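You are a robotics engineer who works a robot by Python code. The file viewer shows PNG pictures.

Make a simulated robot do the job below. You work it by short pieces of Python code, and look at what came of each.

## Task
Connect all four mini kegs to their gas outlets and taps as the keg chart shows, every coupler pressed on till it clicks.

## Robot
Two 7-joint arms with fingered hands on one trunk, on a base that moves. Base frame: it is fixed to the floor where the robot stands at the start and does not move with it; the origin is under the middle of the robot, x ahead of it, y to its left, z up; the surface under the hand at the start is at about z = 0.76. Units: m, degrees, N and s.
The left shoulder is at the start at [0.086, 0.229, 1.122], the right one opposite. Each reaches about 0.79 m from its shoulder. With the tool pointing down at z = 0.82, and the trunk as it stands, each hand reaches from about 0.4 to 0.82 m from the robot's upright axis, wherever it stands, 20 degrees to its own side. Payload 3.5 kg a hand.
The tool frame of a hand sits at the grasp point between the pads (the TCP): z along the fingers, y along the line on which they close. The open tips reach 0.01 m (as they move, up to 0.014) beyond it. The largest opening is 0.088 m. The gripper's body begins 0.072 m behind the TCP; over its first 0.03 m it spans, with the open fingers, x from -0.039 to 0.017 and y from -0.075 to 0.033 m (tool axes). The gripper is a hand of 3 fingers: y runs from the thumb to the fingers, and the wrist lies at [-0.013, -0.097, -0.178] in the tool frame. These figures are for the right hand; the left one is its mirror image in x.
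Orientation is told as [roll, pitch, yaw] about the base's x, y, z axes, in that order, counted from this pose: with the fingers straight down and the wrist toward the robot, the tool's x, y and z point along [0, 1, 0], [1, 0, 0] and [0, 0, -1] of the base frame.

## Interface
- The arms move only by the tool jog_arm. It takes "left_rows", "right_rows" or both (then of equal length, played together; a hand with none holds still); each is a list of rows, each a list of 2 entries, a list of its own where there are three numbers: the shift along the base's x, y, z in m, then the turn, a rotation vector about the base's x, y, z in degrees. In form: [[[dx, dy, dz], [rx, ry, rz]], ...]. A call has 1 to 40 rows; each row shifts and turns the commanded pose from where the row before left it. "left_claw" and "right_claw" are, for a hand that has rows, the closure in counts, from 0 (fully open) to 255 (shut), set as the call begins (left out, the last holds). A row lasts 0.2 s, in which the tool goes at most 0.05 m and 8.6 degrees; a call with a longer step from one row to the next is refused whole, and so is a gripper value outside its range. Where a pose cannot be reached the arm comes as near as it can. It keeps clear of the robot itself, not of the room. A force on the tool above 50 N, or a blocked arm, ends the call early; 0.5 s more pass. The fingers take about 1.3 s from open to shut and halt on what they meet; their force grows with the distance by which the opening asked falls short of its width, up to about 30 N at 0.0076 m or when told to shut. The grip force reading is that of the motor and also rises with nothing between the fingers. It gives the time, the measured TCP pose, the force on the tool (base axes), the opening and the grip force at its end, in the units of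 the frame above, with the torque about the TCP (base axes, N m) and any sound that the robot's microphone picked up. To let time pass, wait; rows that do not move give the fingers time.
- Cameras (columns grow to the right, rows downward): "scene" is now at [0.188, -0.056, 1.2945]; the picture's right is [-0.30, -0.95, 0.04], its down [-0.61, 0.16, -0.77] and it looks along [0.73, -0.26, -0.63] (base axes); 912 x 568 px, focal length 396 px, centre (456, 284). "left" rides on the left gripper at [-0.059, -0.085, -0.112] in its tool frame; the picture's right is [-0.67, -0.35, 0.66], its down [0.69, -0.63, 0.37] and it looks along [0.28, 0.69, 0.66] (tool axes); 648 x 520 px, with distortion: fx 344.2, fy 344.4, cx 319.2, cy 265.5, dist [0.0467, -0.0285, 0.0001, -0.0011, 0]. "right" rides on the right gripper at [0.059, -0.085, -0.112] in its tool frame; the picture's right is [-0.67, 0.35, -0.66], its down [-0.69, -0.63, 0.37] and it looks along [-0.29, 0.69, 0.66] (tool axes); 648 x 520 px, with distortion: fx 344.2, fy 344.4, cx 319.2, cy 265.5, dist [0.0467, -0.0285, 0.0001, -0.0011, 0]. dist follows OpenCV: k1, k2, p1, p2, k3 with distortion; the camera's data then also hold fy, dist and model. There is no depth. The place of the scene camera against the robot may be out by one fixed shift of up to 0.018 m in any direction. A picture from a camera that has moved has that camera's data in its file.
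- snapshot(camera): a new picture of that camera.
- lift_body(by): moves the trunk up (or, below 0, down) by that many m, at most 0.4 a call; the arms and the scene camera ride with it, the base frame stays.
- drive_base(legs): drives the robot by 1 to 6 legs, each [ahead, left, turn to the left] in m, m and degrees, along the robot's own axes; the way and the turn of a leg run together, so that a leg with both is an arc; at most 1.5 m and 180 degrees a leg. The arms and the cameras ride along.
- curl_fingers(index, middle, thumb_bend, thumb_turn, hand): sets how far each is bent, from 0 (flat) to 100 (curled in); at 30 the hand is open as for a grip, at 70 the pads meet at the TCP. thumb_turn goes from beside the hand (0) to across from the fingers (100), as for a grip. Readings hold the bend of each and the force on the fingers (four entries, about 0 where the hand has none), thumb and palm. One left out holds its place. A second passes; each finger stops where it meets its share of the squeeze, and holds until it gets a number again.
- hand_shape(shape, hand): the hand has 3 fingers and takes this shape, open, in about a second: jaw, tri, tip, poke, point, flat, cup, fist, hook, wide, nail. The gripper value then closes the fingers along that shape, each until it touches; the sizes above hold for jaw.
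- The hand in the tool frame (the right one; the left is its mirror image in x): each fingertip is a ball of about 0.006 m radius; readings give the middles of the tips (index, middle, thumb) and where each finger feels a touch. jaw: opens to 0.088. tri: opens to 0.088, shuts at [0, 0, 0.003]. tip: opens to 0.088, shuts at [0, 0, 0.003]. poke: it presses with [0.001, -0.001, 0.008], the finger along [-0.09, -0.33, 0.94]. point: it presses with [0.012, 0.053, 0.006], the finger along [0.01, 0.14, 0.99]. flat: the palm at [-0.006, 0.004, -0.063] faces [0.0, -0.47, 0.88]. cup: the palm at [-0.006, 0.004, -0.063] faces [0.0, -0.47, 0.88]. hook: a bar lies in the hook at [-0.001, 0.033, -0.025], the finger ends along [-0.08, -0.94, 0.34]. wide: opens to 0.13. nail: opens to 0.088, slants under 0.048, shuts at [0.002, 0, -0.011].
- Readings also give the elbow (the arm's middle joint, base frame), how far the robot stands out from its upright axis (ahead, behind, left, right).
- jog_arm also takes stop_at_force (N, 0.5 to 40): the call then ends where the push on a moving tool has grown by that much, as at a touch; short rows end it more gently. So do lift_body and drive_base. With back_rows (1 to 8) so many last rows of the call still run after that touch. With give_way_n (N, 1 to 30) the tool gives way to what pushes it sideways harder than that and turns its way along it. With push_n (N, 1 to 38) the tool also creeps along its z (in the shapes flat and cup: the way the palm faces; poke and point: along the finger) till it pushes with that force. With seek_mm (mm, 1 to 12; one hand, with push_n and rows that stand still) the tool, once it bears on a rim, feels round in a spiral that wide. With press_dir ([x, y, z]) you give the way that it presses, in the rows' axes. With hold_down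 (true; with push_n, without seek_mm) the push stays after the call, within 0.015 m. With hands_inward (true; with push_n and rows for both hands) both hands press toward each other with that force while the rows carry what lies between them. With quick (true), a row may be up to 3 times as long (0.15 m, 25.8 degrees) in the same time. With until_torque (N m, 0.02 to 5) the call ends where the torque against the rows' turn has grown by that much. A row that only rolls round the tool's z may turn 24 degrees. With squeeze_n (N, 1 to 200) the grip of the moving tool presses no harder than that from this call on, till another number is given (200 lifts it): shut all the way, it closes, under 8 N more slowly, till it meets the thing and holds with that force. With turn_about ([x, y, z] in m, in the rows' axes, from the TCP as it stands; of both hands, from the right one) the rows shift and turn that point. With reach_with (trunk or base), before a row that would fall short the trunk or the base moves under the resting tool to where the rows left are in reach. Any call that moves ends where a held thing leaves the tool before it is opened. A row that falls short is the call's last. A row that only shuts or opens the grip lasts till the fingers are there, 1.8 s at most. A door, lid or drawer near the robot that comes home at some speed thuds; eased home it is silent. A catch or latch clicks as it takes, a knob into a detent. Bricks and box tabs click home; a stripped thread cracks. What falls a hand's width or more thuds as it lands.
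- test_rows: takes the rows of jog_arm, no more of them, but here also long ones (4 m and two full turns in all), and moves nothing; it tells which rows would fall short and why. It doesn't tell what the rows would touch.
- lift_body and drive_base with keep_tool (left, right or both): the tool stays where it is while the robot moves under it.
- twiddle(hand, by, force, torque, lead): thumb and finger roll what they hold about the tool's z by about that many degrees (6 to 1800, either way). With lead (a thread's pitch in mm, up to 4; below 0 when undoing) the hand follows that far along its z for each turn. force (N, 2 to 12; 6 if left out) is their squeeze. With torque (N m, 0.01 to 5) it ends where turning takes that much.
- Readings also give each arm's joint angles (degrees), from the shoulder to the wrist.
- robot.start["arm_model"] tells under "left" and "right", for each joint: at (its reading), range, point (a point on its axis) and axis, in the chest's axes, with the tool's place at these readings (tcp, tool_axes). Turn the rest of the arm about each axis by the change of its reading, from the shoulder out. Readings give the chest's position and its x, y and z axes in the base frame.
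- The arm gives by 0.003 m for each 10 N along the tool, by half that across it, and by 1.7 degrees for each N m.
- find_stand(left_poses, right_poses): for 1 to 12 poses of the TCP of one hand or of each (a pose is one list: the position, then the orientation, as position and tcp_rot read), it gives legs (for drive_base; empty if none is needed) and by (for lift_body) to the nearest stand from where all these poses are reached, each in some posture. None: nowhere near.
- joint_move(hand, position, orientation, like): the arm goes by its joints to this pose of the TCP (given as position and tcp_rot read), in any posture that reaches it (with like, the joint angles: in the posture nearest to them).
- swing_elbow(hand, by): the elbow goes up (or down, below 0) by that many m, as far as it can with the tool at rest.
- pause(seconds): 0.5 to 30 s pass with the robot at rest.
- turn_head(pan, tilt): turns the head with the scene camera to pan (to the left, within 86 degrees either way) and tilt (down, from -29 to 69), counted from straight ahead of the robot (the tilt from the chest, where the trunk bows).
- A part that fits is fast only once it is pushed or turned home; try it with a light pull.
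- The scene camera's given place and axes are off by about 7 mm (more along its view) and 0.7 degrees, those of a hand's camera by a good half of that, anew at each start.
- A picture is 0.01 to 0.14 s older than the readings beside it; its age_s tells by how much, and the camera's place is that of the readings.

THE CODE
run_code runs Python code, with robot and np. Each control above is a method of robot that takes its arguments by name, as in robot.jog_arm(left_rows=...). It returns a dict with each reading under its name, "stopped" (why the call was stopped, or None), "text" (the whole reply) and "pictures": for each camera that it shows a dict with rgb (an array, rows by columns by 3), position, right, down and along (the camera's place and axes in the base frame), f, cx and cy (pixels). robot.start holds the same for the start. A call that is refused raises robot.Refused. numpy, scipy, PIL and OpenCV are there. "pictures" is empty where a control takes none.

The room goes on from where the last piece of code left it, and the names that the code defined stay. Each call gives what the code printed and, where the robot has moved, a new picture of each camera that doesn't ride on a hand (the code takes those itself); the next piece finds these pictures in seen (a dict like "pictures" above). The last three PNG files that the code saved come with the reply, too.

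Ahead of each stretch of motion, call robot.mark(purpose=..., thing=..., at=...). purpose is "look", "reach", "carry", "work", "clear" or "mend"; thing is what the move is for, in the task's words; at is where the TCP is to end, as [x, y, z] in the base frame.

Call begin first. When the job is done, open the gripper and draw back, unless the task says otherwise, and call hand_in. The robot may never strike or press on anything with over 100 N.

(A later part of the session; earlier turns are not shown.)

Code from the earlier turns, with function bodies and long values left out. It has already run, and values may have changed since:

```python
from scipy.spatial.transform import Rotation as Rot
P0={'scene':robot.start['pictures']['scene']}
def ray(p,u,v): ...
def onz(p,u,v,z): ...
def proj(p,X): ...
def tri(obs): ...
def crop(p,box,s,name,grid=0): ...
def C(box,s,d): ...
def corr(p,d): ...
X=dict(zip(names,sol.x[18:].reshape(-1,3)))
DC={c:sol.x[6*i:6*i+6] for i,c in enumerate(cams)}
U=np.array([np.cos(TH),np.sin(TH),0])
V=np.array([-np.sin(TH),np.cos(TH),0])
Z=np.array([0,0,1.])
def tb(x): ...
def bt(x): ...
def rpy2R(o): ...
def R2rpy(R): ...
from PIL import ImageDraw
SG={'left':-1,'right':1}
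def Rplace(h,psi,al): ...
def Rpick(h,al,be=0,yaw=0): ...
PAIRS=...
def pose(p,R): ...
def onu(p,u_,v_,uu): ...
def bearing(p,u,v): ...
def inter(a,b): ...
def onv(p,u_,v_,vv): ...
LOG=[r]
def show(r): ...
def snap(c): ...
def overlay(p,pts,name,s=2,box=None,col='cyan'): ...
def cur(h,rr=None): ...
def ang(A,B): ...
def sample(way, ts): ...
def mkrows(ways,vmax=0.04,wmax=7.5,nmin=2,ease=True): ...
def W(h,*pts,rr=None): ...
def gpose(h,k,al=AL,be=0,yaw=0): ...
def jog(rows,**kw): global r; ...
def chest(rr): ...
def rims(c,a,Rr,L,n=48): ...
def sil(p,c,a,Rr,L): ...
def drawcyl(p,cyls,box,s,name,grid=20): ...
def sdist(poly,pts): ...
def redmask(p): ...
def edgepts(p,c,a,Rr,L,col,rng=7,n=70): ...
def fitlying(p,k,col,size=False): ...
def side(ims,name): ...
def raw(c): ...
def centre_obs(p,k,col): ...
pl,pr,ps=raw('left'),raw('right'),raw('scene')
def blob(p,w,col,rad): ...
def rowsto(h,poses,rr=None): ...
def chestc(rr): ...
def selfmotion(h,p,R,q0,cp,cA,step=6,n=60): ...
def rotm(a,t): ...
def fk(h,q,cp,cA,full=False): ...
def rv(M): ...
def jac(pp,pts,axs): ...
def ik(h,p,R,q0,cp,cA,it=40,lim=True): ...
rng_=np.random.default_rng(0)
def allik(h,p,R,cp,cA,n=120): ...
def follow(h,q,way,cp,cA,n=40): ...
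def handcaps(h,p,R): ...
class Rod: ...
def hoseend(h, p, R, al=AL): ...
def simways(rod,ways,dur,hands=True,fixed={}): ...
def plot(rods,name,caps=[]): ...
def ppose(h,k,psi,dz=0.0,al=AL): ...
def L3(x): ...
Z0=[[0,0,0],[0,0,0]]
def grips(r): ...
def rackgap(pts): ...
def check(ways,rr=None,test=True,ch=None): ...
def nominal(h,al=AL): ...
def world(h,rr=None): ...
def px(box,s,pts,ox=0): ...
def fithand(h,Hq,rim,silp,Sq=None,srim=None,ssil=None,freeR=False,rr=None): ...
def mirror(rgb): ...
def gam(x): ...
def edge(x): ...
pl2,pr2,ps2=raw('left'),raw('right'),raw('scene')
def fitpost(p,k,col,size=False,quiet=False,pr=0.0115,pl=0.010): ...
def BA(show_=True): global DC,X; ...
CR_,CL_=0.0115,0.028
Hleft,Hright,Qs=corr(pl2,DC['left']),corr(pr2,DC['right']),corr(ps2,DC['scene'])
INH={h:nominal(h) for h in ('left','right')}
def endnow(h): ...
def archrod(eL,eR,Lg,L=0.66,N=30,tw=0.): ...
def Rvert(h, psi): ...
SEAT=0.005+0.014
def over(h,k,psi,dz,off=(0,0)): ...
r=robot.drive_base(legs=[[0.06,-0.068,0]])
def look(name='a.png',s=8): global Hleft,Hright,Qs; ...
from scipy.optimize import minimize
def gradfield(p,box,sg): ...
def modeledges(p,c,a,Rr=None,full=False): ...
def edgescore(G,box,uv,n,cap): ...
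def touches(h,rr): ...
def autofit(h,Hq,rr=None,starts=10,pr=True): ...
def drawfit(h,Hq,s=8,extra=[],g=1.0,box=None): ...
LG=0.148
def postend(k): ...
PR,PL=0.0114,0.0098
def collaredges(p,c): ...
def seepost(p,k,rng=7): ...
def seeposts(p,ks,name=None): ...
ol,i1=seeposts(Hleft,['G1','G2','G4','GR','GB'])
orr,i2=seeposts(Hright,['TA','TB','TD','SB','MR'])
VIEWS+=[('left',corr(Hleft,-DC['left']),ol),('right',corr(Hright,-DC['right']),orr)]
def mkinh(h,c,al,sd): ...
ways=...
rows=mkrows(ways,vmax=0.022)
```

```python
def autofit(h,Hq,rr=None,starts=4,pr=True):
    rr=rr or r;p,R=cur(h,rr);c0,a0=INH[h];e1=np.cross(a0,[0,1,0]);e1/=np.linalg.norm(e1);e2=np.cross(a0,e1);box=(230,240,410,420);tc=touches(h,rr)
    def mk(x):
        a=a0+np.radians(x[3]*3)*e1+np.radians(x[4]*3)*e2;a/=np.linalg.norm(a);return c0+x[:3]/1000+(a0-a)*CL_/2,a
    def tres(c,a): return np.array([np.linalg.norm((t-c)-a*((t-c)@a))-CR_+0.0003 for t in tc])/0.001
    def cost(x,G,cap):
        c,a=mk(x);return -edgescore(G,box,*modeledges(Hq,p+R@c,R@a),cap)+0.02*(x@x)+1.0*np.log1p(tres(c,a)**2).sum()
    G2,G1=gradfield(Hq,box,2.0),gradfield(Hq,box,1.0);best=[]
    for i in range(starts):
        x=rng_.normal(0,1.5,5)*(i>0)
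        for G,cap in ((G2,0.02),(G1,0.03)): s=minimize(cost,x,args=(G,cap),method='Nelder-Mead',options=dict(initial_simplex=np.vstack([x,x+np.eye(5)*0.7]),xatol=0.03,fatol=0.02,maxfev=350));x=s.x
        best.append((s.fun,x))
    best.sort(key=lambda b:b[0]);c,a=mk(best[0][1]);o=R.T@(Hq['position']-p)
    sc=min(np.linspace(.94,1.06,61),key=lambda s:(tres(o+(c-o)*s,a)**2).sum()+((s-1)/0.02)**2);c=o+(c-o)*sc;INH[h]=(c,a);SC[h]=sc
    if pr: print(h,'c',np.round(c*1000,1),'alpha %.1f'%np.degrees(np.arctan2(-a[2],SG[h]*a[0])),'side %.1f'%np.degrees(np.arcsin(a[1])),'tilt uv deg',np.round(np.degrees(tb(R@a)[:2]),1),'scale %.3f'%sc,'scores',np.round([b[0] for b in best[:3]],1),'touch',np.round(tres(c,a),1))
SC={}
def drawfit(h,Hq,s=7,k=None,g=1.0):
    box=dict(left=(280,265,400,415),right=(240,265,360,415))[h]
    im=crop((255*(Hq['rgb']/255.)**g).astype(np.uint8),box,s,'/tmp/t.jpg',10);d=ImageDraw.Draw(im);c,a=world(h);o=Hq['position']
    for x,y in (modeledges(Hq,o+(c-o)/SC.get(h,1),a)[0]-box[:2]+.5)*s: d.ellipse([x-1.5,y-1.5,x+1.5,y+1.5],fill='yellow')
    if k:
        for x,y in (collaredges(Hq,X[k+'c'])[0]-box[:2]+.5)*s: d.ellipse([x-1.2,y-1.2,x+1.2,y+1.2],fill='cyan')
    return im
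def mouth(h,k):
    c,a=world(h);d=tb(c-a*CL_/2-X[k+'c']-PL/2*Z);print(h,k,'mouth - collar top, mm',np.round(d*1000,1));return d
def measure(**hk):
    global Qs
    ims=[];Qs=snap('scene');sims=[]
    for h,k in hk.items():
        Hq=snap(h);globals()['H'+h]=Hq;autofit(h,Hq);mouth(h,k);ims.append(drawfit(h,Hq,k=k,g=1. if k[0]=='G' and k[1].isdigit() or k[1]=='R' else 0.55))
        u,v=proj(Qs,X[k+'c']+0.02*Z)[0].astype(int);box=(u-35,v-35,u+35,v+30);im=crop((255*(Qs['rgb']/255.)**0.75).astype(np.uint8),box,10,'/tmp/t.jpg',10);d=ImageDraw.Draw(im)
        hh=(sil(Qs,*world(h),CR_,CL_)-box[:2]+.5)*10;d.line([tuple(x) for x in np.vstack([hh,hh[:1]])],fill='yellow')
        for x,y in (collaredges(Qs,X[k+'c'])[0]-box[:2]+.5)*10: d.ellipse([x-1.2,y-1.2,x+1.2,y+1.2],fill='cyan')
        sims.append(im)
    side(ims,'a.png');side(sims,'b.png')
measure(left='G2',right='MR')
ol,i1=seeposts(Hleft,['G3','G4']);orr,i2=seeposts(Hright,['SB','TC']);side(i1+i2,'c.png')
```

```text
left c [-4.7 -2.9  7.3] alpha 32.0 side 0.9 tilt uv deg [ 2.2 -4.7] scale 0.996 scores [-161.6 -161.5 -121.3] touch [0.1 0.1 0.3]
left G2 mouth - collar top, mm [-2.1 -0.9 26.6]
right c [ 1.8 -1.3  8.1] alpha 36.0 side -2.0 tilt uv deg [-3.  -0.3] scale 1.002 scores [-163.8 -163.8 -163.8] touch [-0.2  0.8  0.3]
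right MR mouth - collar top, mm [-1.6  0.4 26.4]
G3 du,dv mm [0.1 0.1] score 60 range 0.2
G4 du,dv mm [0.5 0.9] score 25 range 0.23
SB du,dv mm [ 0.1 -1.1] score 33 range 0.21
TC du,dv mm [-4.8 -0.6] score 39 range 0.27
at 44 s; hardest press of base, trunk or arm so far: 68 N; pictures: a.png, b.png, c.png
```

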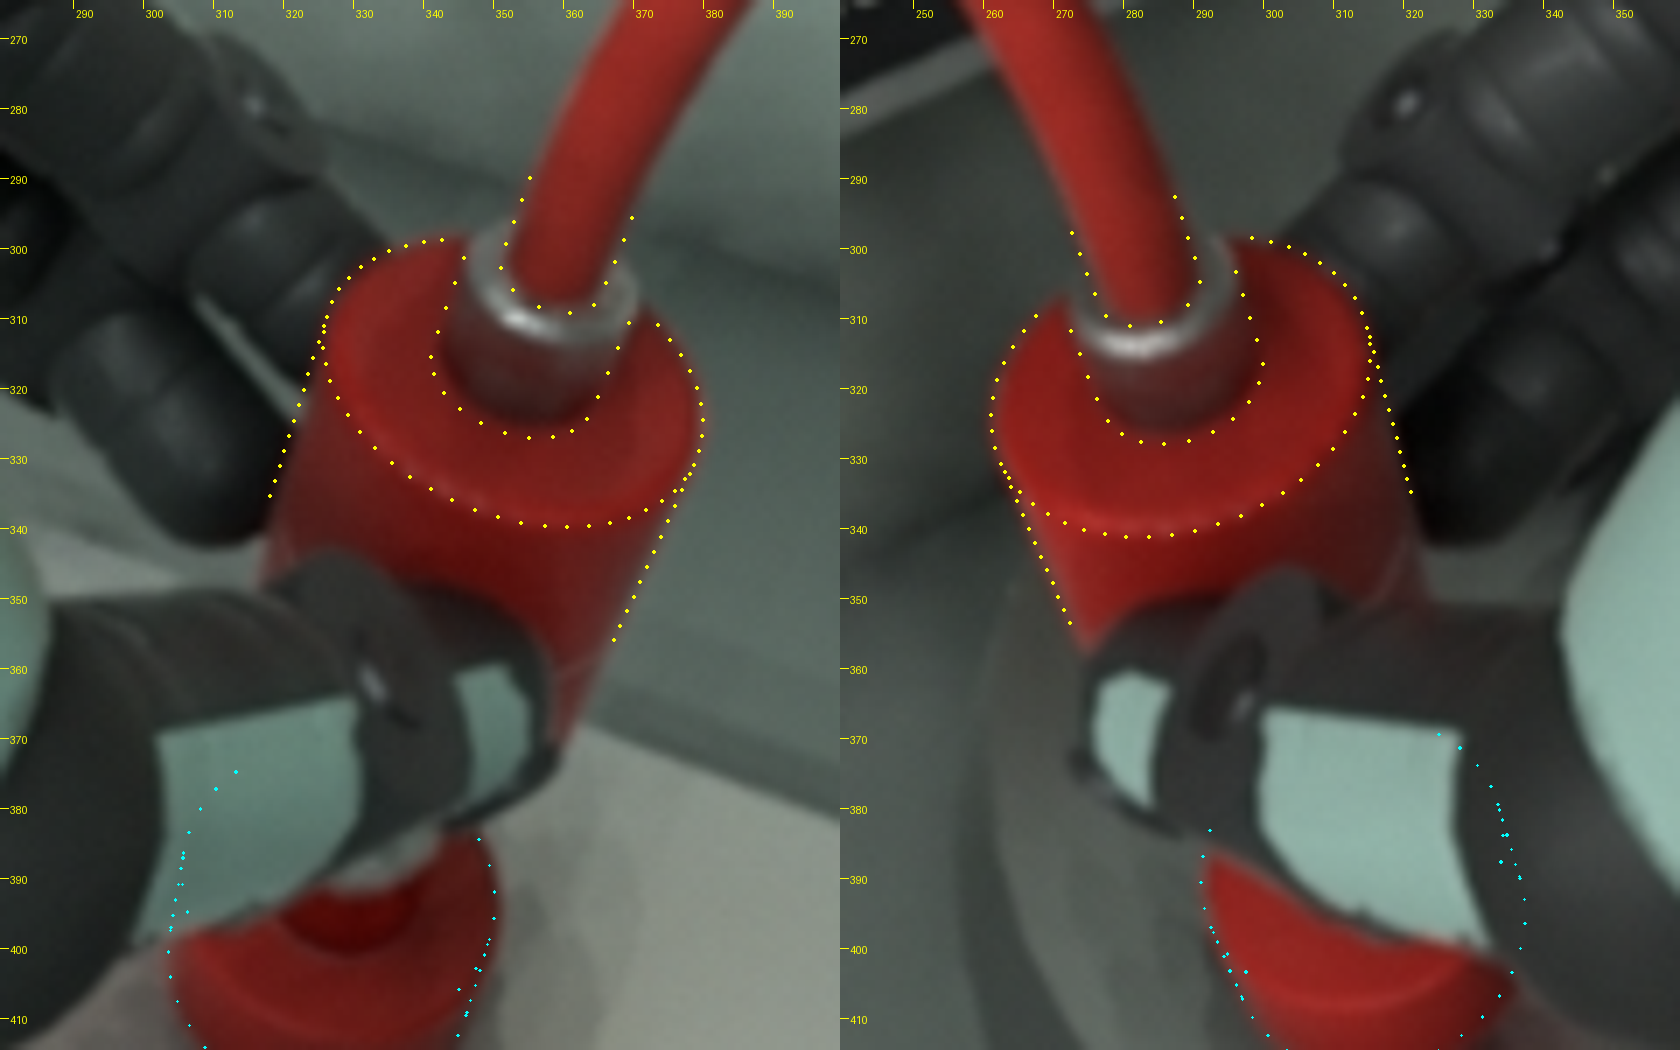

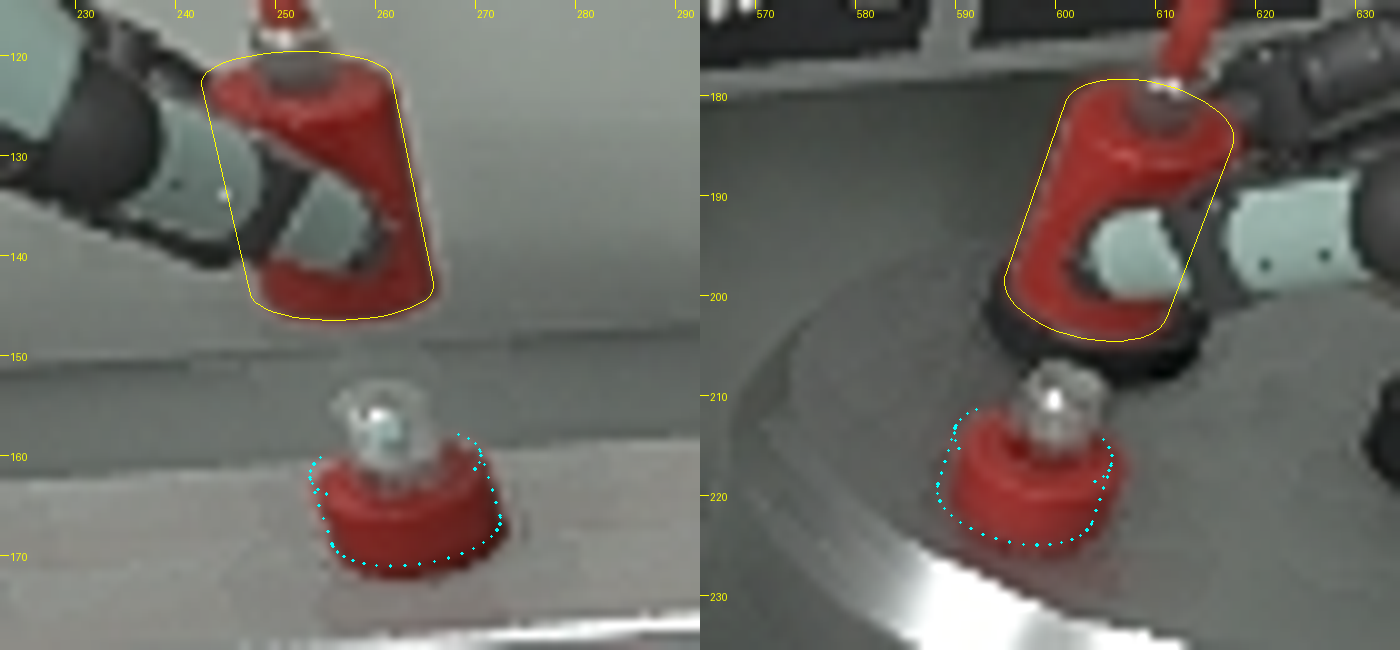

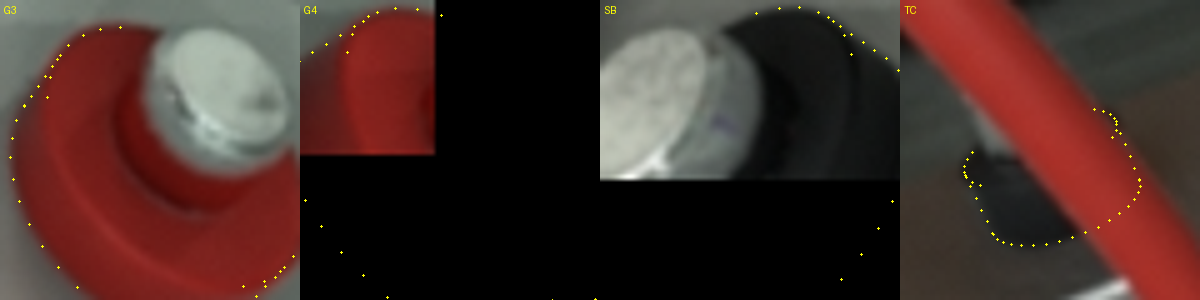

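```python
def alignway(h,k,height,gain=1.0):
    p,R=cur(h);c,a=world(h);w=np.cross(a,Z);R2=Rot.from_rotvec(w*gain).as_matrix()@R
    m=INH[h][0]-INH[h][1]*CL_/2;return W(h,(1,X[k+'c']+(PL/2+height)*Z-R2@m,R2))
def alignrows(hk,height):
    rows={}
    for h,k in hk.items():
        w=alignway(h,k,height[h] if isinstance(height,dict) else height);d=w[1][1]-w[0][1];rt=np.degrees(rv(w[1][2]@w[0][2].T));dxy=d*[1,1,0]
        rows[h+'_rows']=[[L3(dxy*a+Z*d[2]*b),L3(rt*a)] for a,b in ((.5,.25),(.5,.4),(0,.35))]
    return rows
robot.mark(purpose='work',thing='red coupler onto GAS 2',at=L3(X['G2c']+0.022*Z))
jog(alignrows({'left':'G2'},0.016));mouth('left','G2')
jog(dict(left_rows=[Z0]*3),push_n=15,press_dir=[0,0,-1],seek_mm=3);show(r);grips(r);mouth('left','G2');print(r['left_moment'],r.get('left_mean force'))
```

```text
left G2 mouth - collar top, mm [-1.4 -0.  17.5]
t 46.3 stopped stopped in row 3 (left hand): the held thing left the tool; the commanded pose is now the measured one
left uvz [0.9338 0.2348 1.0437] rot [-57.8, -1.0, 22.8] F [ 0.5 -0.3  0.2] open 0.0002 grip 18.2 elbow [0.516 0.468 1.045] q [80.9, 38.8, -39.4, 71.6, 47.5, -63.5, 125.7]
right uvz [ 0.7936 -0.2492  1.0089] rot [56.4, 0.1, -65.6] F [-0.5 -0.3 -0.2] open 0.0137 grip 21.7 elbow [ 0.457 -0.13   0.895] q [57.0, 10.1, 43.3, 106.2, 46.1, -108.4, 75.4]
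   left joints allow a turn about the tool's z of: [90.0, -50.0]
   trunk travel left (down, up): [-0.175, 0.28]
   robot x, y, heading: [0.1721, 0.0863, -17.7]
   stands out: [0.814, 0.256, 0.394, 0.47]
   chest position: [0.2183, 0.0532, 1.0958]
   hardest press of base, trunk or arm so far: 68 N
   stops so far: 3
   stopped in row 3 (left hand): the held thing left the tool; the commanded pose is now the measured one
left open 0.0002 ff [0.0, 0.0, 0.0, 0.0, 0.0, 0.0] tips [[-0.0044, 0.0055, 0.0042], [0.0088, 0.0032, 0.0041], [-0.0001, -0.0056, 0.0034]] touch None
right open 0.0137 ff [15.1, 3.4, 0.0, 0.1, 17.6, 0.0] tips [[0.0064, 0.0132, 0.0026], [-0.0089, 0.012, 0.0037], [-0.0013, -0.0151, 0.0035]] touch [[0.0054, 0.0104, 0.0018], [-0.0061, 0.0093, 0.0066], [-0.0003, -0.0119, 0.0029]]
left G2 mouth - collar top, mm [-4.2  0.4  8.9]
[0.01, 0.01, 0.01] [0.1, 0.32, -0.27]
at 46 s; hardest press of base, trunk or arm so far: 68 N; pictures: scene
```

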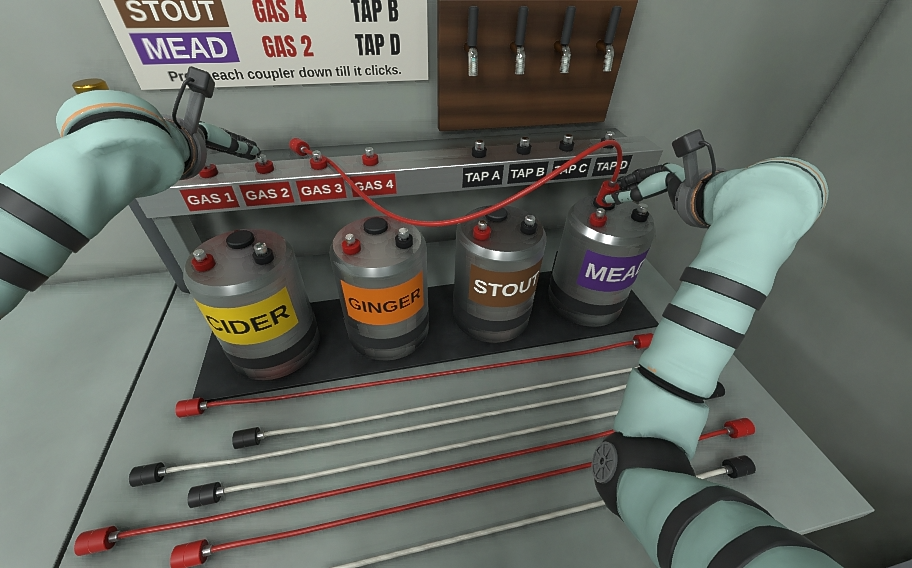

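```python
print(r['text'])
Hleft,Hright,Qs=snap('left'),snap('right'),snap('scene')
crop(Hleft,(0,0,648,520),2,'a.png',50);crop(Hright,(0,0,648,520),2,'b.png',50);crop(Qs,(180,90,680,290),3.5,'c.png',20)
```

```text
t: 46.3
left_position: [0.961, -0.0602, 1.0437]
left_tcp_rot: [-57.8, -1.0, 22.8]
left_ft_force: [0.4, -0.4, 0.2]
left_mean force: [0.1, 0.32, -0.27]
left_moment: [0.01, 0.01, 0.01]
left_opening: 0.0002
left_finger_force: 18.2
left_shape: jaw
left_bend: [69.0, 71.0, 70.0, 100.0]
left_finger forces: [0.0, 0.0, 0.0, 0.0, 0.0, 0.0]
left_fingertips: [[-0.0044, 0.0055, 0.0042], [0.0088, 0.0032, 0.0041], [-0.0001, -0.0056, 0.0034]]
left_joint angles: [80.9, 38.8, -39.4, 71.6, 47.5, -63.5, 125.7]
left_elbow: [0.6337, 0.2889, 1.0452]
right_position: [0.6803, -0.4787, 1.0089]
right_tcp_rot: [56.4, 0.1, -65.6]
right_ft_force: [-0.6, -0.1, -0.2]
right_mean force: [-0.11, 0.12, -0.15]
right_moment: [-0.04, 0.0, -0.02]
right_opening: 0.0137
right_finger_force: 21.7
right_shape: jaw
right_bend: [65.0, 64.0, 63.0, 100.0]
right_finger forces: [15.1, 3.4, 0.0, 0.1, 17.6, 0.0]
right_fingertips: [[0.0064, 0.0132, 0.0026], [-0.0089, 0.012, 0.0037], [-0.0013, -0.0151, 0.0035]]
right_touch: [[0.0054, 0.0104, 0.0018], [-0.0061, 0.0093, 0.0066], [-0.0003, -0.0119, 0.0029]]
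right_joint angles: [57.0, 10.1, 43.3, 106.2, 46.1, -108.4, 75.4]
right_elbow: [0.3956, -0.263, 0.8953]
left joints allow a turn about the tool's z of: [90.0, -50.0]
trunk travel left (down, up): [-0.175, 0.28]
robot x, y, heading: [0.1721, 0.0863, -17.7]
stands out: [0.814, 0.256, 0.394, 0.47]
chest position: [0.2183, 0.0532, 1.0958]
chest axes: [[0.9293, -0.2936, -0.2241], [0.3046, 0.9524, 0.0152], [0.209, -0.0824, 0.9744]]
head pan, tilt: [-13.9, 30.0]
hardest press of base, trunk or arm so far: 68 N
stops so far: 3
stopped in row 3 (left hand): the held thing left the tool; the commanded pose is now the measured one
at 47 s; hardest press of base, trunk or arm so far: 68 N; pictures: a.png, b.png, c.png
```

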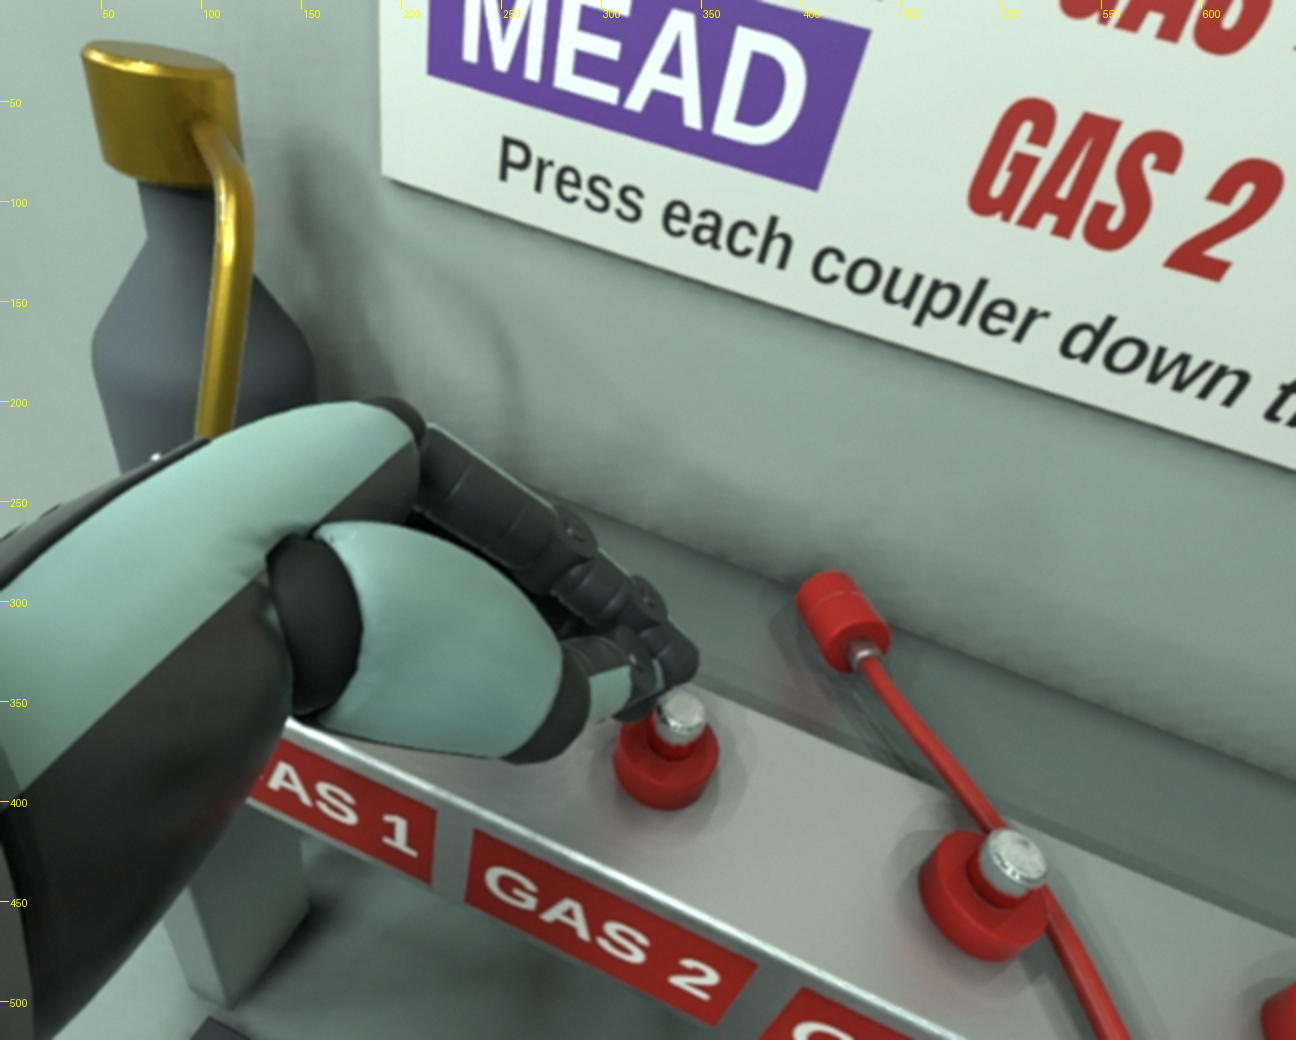

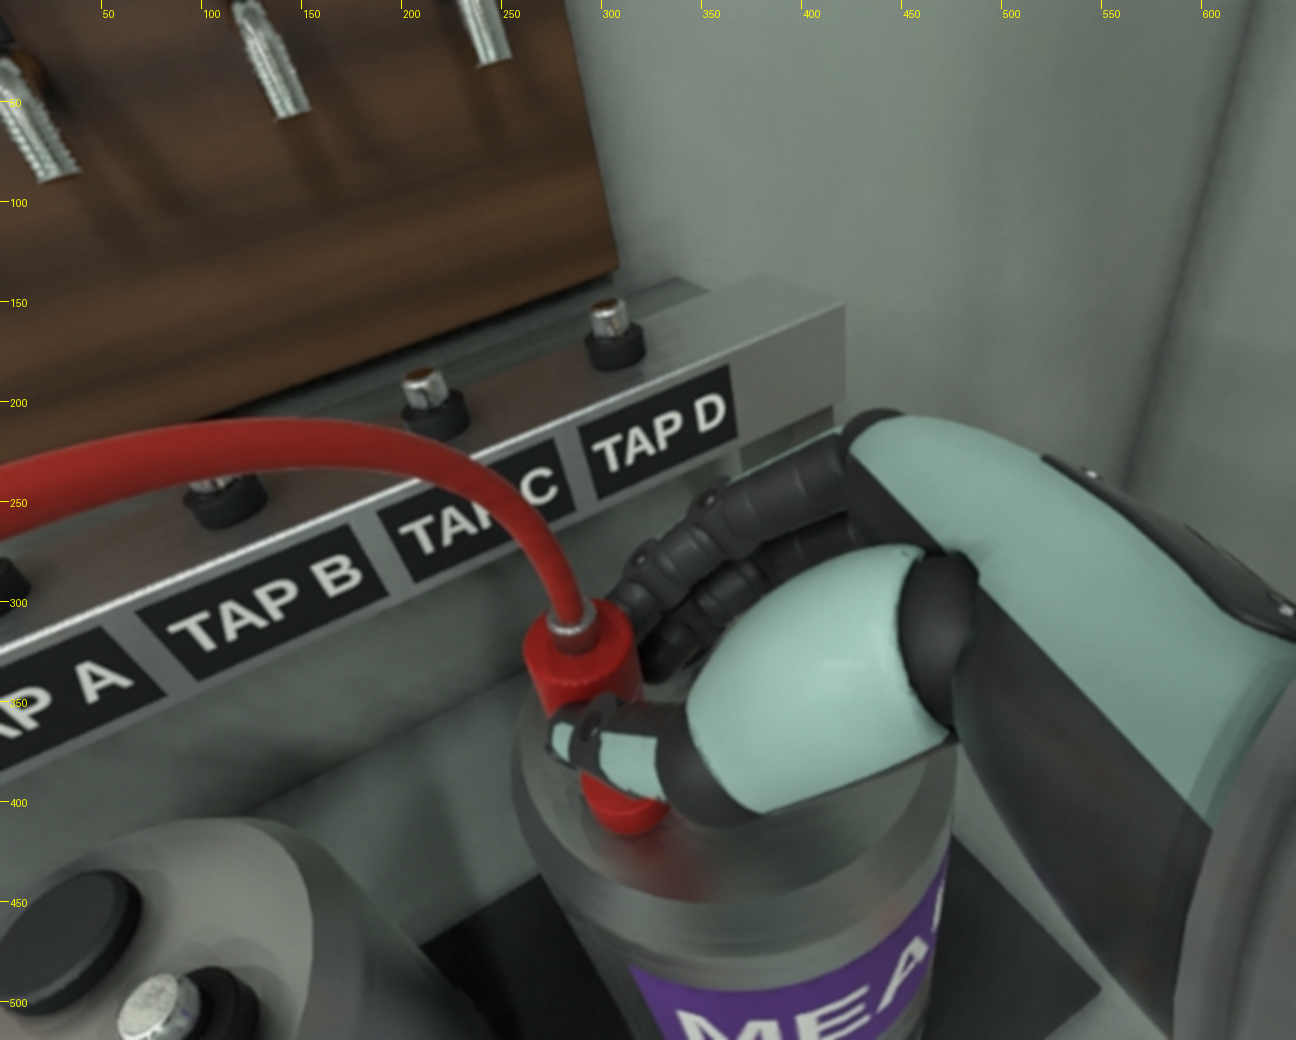

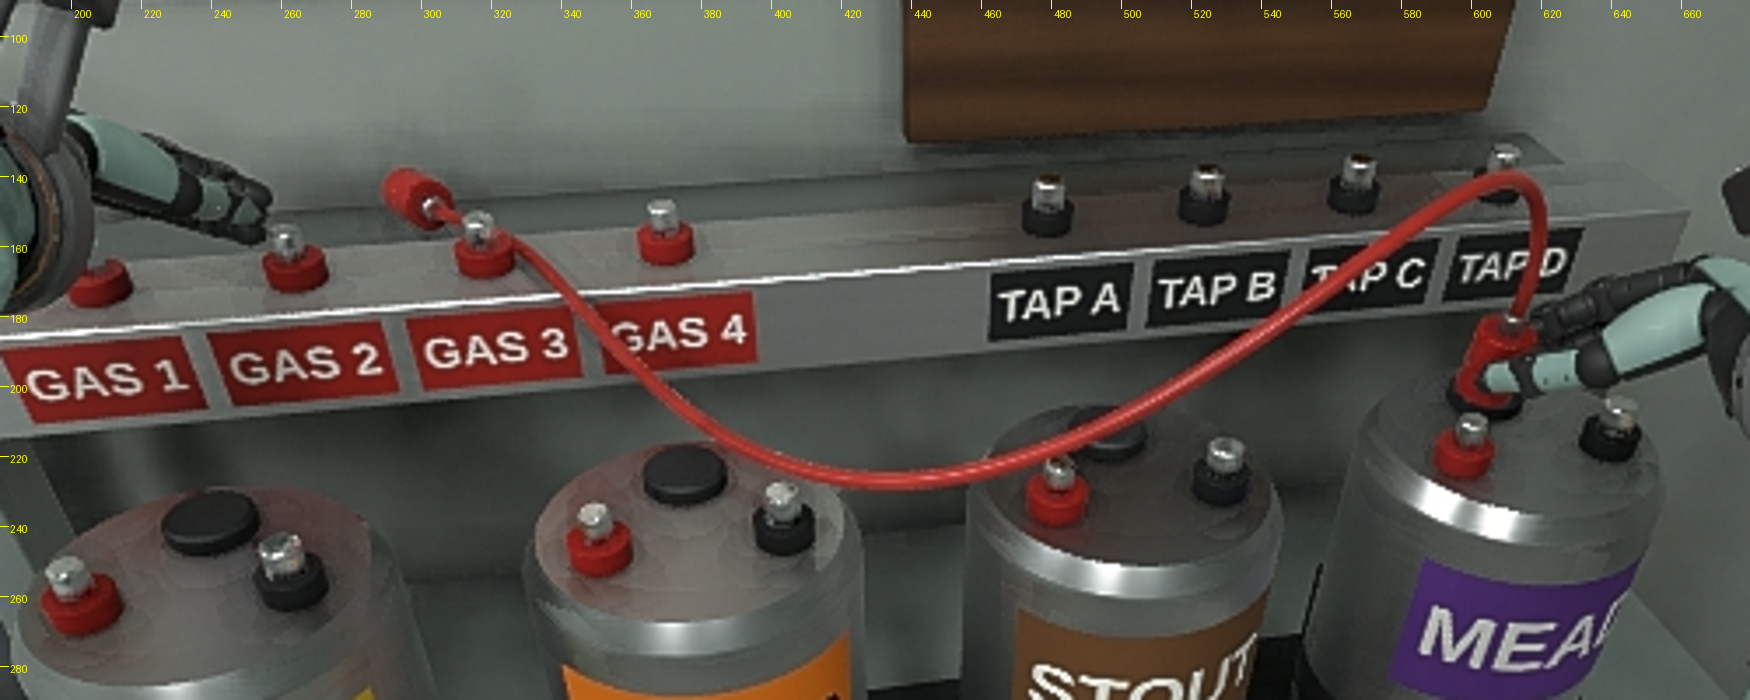

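```python
CT={}
for h in ('left','right'):
    p,R=cur(h,robot.start);q=corr(P0[h],np.zeros(6));CT[h]=(R.T@(q['position']-p),R.T@np.stack([q['right'],q['down'],q['along']],1));print(np.round(CT[h][0],4))
def hsnap(h):
    # picture plus the settled tool pose that goes with it
    global r
    pp=corr(raw(h),np.zeros(6));R=np.stack([pp['right'],pp['down'],pp['along']],1)@CT[h][1].T;p=pp['position']-R@CT[h][0]
    print(h,'settled - reading mm',np.round(tb(p-cur(h)[0])*1000,1),'deg %.2f'%ang(R,cur(h)[1]))
    r=dict(r);r[h+'_position']=list(p);r[h+'_tcp_rot']=list(R2rpy(R));q=corr(pp,DC[h]);globals()['H'+h]=q;return q
def measure(**hk):
    global Qs
    ims=[];Qs=snap('scene');sims=[]
    for h,k in hk.items():
        Hq=hsnap(h);autofit(h,Hq);mouth(h,k);ims.append(drawfit(h,Hq,k=k,g=1. if k[0]=='G' and k[1].isdigit() or k[1]=='R' else 0.55))
        u,v=proj(Qs,X[k+'c']+0.02*Z)[0].astype(int);box=(u-35,v-35,u+35,v+30);im=crop((255*(Qs['rgb']/255.)**0.75).astype(np.uint8),box,10,'/tmp/t.jpg',10);d=ImageDraw.Draw(im)
        hh=(sil(Qs,*world(h),CR_,CL_)-box[:2]+.5)*10;d.line([tuple(x) for x in np.vstack([hh,hh[:1]])],fill='yellow')
        for x,y in (collaredges(Qs,X[k+'c'])[0]-box[:2]+.5)*10: d.ellipse([x-1.2,y-1.2,x+1.2,y+1.2],fill='cyan')
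        sims.append(im)
    if len(ims)==1: side(ims+sims,'a.png')
    else: side(ims,'a.png');side(sims,'b.png')
measure(right='MR')
```

```text
[-0.0571 -0.0847 -0.1132]
[ 0.0596 -0.085  -0.1119]
right settled - reading mm [0.9 1.  0.4] deg 0.22
right c [ 2.3 -1.2  7.3] alpha 38.2 side -2.3 tilt uv deg [-5.  -1.5] scale 1.002 scores [-165.2 -165.2 -165.2] touch [0.8 0.5 0.7]
right MR mouth - collar top, mm [-2.4  1.6 26.8]
at 47 s; hardest press of base, trunk or arm so far: 68 N; pictures: a.png
```

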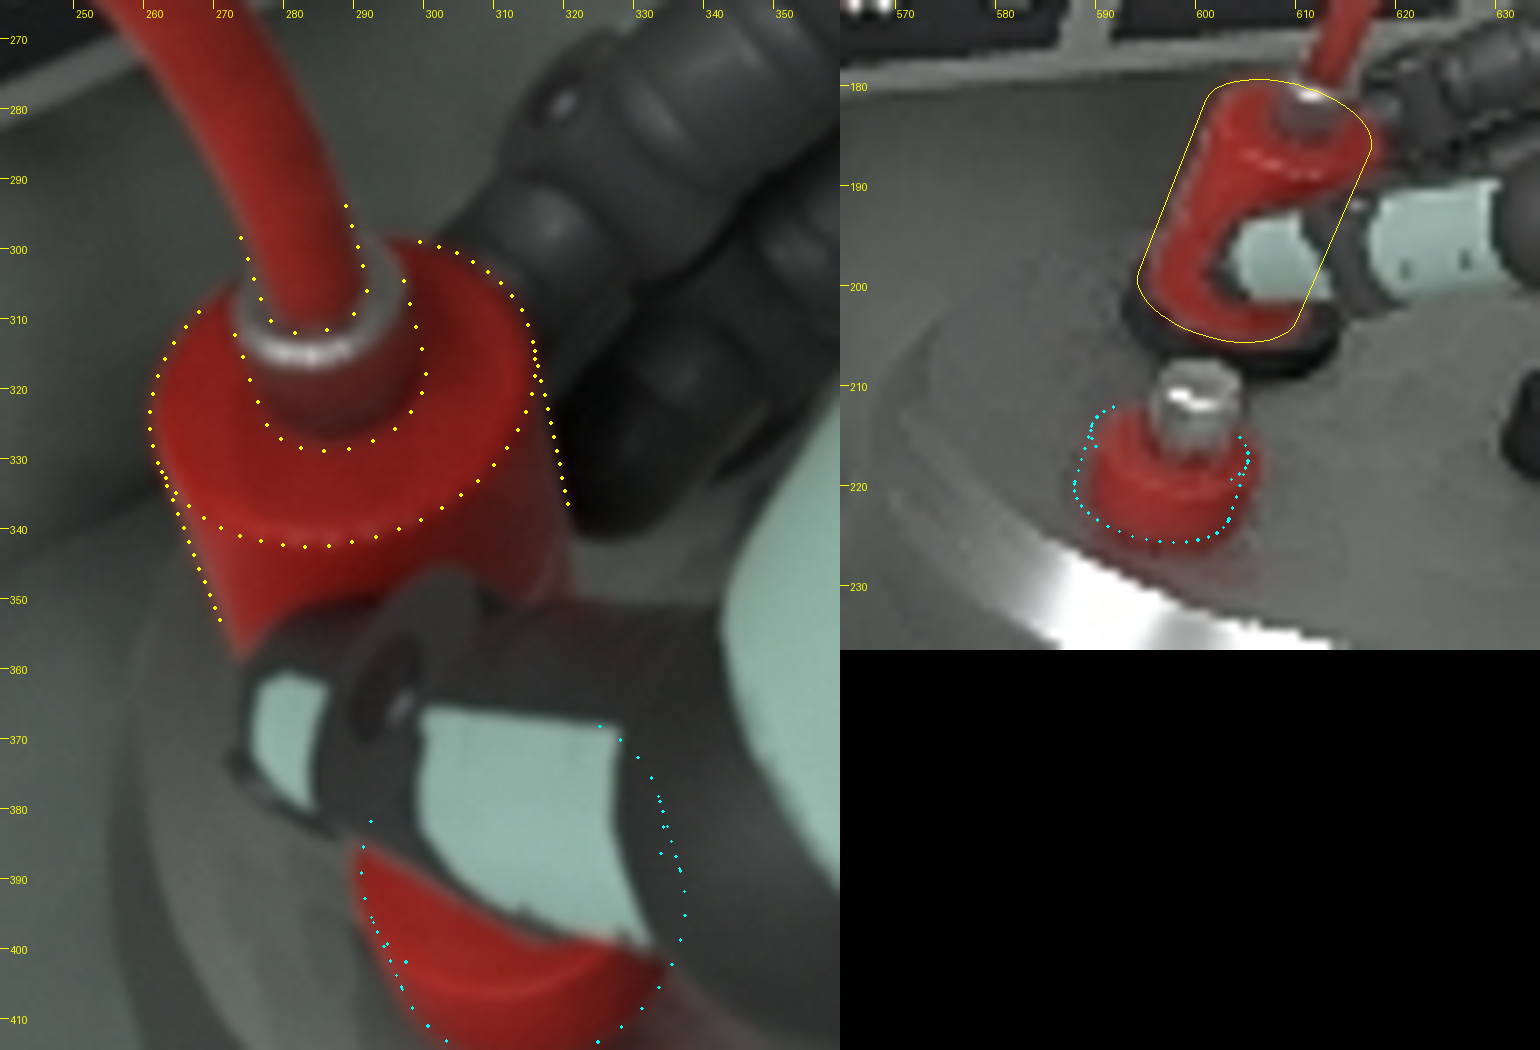

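```python
pairs=[(robot.start,P0['left'],P0['right'])]
for rr in LOG:
    if abs(rr['t']-23.7)<.01: pairs.append((rr,pl,pr))
    if abs(rr['t']-33.8)<.01: pairs.append((rr,pl2,pr2))
Mx=np.diag([-1,1,1.]);ps_=[];Rs_=[]
for rr,a,b in pairs:
    for h,pp in (('left',a),('right',b)):
        p,R=cur(h,rr);q=corr(pp,np.zeros(6));t=R.T@(q['position']-p);A=R.T@np.stack([q['right'],q['down'],q['along']],1)
        if h=='left': t=Mx@t;A=Mx@A@Mx
        ps_.append(t);Rs_.append(A)
print(np.round(ps_,4));A=Rot.from_matrix(np.array(Rs_)).mean().as_matrix();t=np.array([0.059,-0.085,-0.112])
CT={'right':(t,A),'left':(Mx@t,Mx@A@Mx)}
def seetarget(h,k,rng=5):
    p=globals()['H'+h];c=X[k+'c'];uv,n=collaredges(p,c);uu=uv[:,0] if h=='right' else 2*319.2-uv[:,0]-6
    keep=uv[:,1]>np.interp(uu,[255,270,292,318,345,375,470],[300,380,390,405,410,418,375])
    if keep.sum()<10: print('post hidden');return np.zeros(2)
    uv,n=uv[keep],n[keep];box=(200,300,460,520);G=gradfield(p,box,1.0)
    best=max((edgescore(G,box,uv+[a,b],n,0.06),a,b) for a in np.arange(-rng,rng+.1,.25) for b in np.arange(-rng,rng+.1,.25))
    w=onz(p,*(proj(p,c)[0]+best[1:]),c[2]);d=tb(w-c)[:2];print(k,'seen off by du,dv mm',np.round(d*1000,1),'pts',keep.sum(),'score',round(best[0]));return d
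OFF={}
def alignway(h,k,height,gain=1.0):
    p,R=cur(h);c,a=world(h);w=np.cross(a,Z);R2=Rot.from_rotvec(w*gain).as_matrix()@R;o=OFF.get(k,np.zeros(2))
    m=INH[h][0]-INH[h][1]*CL_/2;return W(h,(1,X[k+'c']+o[0]*U+o[1]*V+(PL/2+height)*Z-R2@m,R2))
hsnap('right');autofit('right',Hright);OFF['MR']=seetarget('right','MR');mouth('right','MR')
robot.mark(purpose='work',thing="red coupler onto the Mead keg's red post",at=L3(X['MRc']+0.022*Z))
jog(alignrows({'right':'MR'},0.018));mouth('right','MR')
measure(right='MR');seetarget('right','MR')
```

```text
[[ 0.0571 -0.0847 -0.1132]
 [ 0.0596 -0.085  -0.1119]
 [ 0.0595 -0.0854 -0.1134]
 [ 0.0593 -0.0847 -0.1131]
 [ 0.0582 -0.085  -0.1124]
 [ 0.06   -0.0863 -0.1121]]
right settled - reading mm [0.  0.1 0.2] deg 0.16
right c [ 2.1 -1.1  7.4] alpha 38.2 side -2.5 tilt uv deg [-5.  -1.5] scale 1.002 scores [-165.2 -165.2 -165.2] touch [0.8 0.4 0.7]
MR seen off by du,dv mm [0.3 0.5] pts 22 score 23
right MR mouth - collar top, mm [-2.3  1.5 26.8]
right MR mouth - collar top, mm [ 0.6 -0.5 17.2]
right settled - reading mm [-0.7  0.5  1. ] deg 0.12
right c [ 2.6 -1.1  7. ] alpha 38.5 side -3.1 tilt uv deg [-0.9  0.6] scale 0.998 scores [-162.4 -162.4 -162.4] touch [ 0.2 -0.8 -0.2]
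right MR mouth - collar top, mm [ 0.1 -0.1 18.8]
MR seen off by du,dv mm [-0.7 -0.4] pts 20 score 22
at 48 s; hardest press of base, trunk or arm so far: 68 N; pictures: scene, a.png
```

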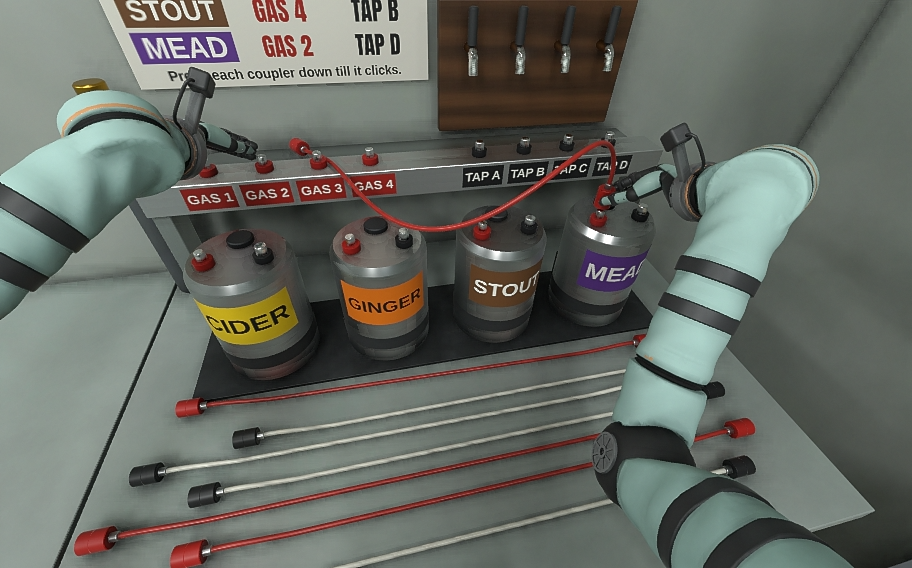

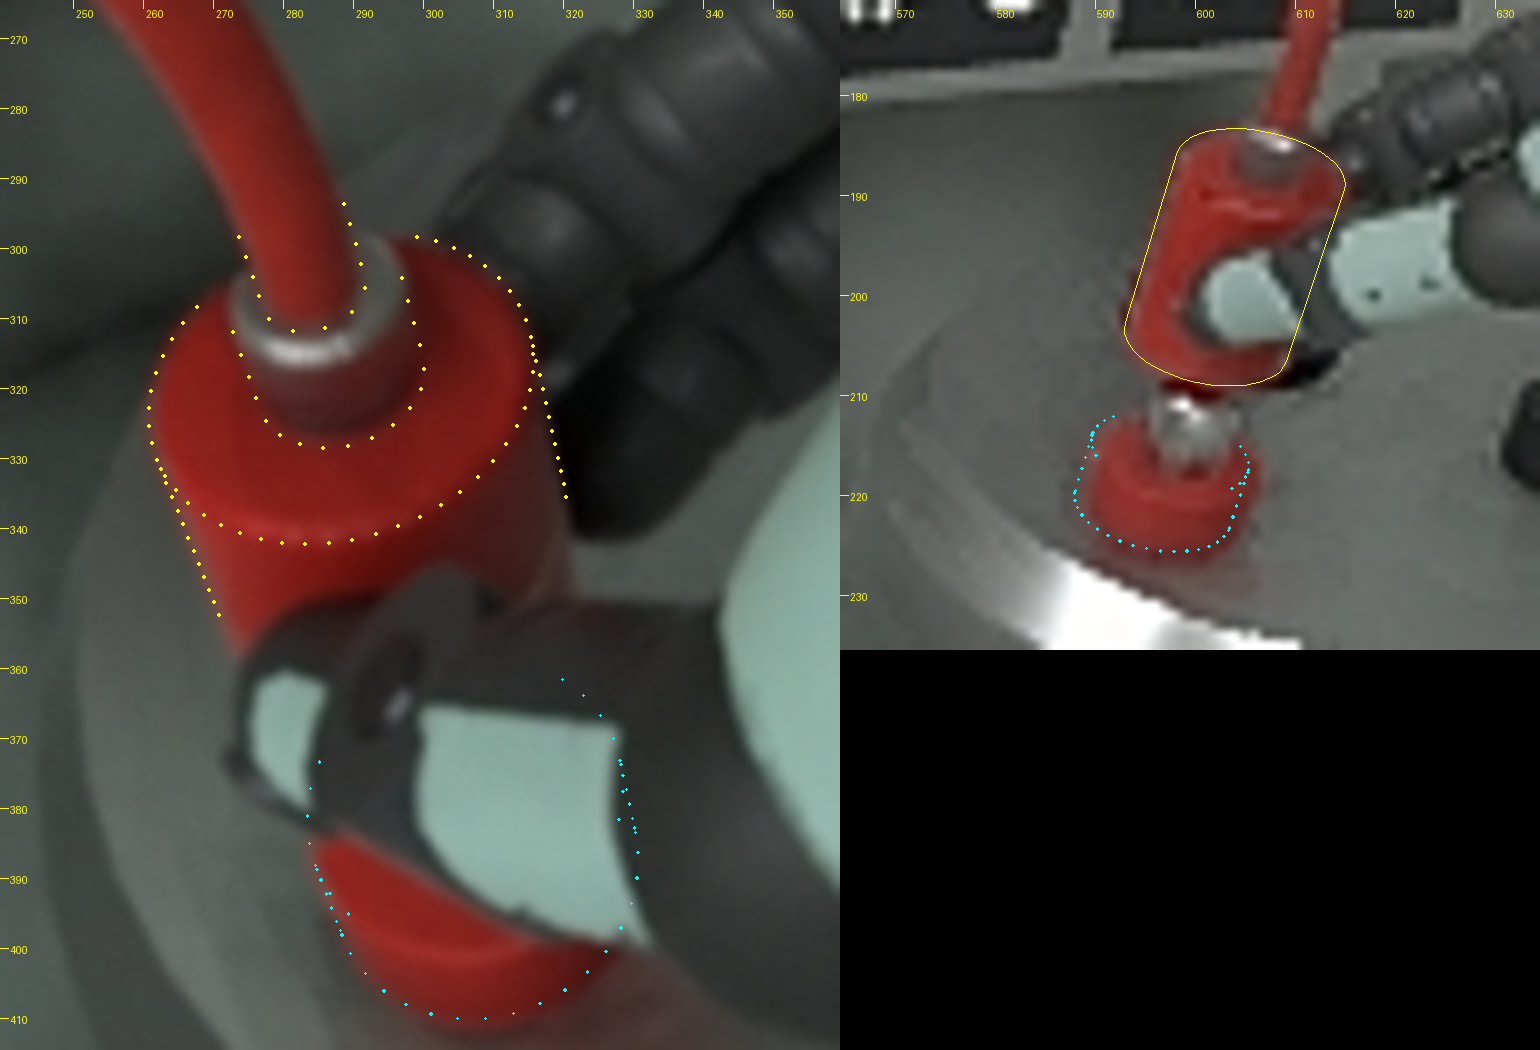

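```python
rows=[[L3(-0.0003*U-0.0003*V-0.002*Z),[0,0,0]]]*2+[[[0,0,-0.0012],[0,0,0]]]*13
jog(dict(right_rows=rows),stop_at_force=3);show(r);grips(r);mouth('right','MR');print(r['right_moment'])
measure(right='MR')
```

```text
t 50.9 stopped stopped in row 10 (right hand): the force on the tool changed by as much as was asked; the commanded pose now lies on the row's line, as far along as the tool got
left uvz [0.9351 0.2356 1.0439] rot [-57.8, -1.0, 22.9] F [ 0.4 -0.9  0.7] open 0.0002 grip 29.5 elbow [0.515 0.465 1.046] q [81.0, 38.7, -39.4, 71.4, 47.4, -63.4, 125.6]
right uvz [ 0.7958 -0.2513  0.9913] rot [51.8, 2.2, -65.8] F [-2.5  2.8  0.3] open 0.0125 grip 29.7 elbow [ 0.46  -0.134  0.897] q [57.2, 10.6, 42.4, 103.6, 44.2, -110.7, 75.9]
   right joints allow a turn about the tool's z of: [110.0, -130.0]
   trunk travel left (down, up): [-0.175, 0.28]
   robot x, y, heading: [0.1721, 0.0864, -17.7]
   stands out: [0.813, 0.256, 0.394, 0.468]
   chest position: [0.2177, 0.0544, 1.0964]
   hardest press of base, trunk or arm so far: 68 N
   stops so far: 3
   stopped in row 10 (right hand): the force on the tool changed by as much as was asked; the commanded pose now lies on the row's line, as far along as the tool got
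left open 0.0002 ff [0.0, 0.0, 0.0, 0.0, 0.0, 0.0] tips [[-0.0048, -0.0007, 0.002], [0.0086, 0.0011, 0.0018], [0.0008, 0.0017, 0.0001]] touch None
right open 0.0125 ff [19.0, 4.7, 0.0, 0.0, 26.8, 0.0] tips [[0.0064, 0.0132, 0.0026], [-0.0101, 0.0114, 0.003], [-0.0002, -0.0149, 0.0029]] touch [[0.0059, 0.0097, 0.0035], [-0.0061, 0.0083, 0.0092], [0.0012, -0.0109, 0.003]]
right MR mouth - collar top, mm [-2.4 -2.2  8.6]
[0.05, -0.01, -0.01]
right settled - reading mm [ 0.7  1.  -1.1] deg 0.27
right c [ 1.8 -1.2  7.6] alpha 39.0 side -0.5 tilt uv deg [ 0.3 -1.9] scale 0.996 scores [-158.5 -158.4 -158.4] touch [-0.2 -1.  -0.8]
right MR mouth - collar top, mm [-2.  -0.5  6.5]
at 51 s; hardest press of base, trunk or arm so far: 68 N; pictures: scene, a.png
```

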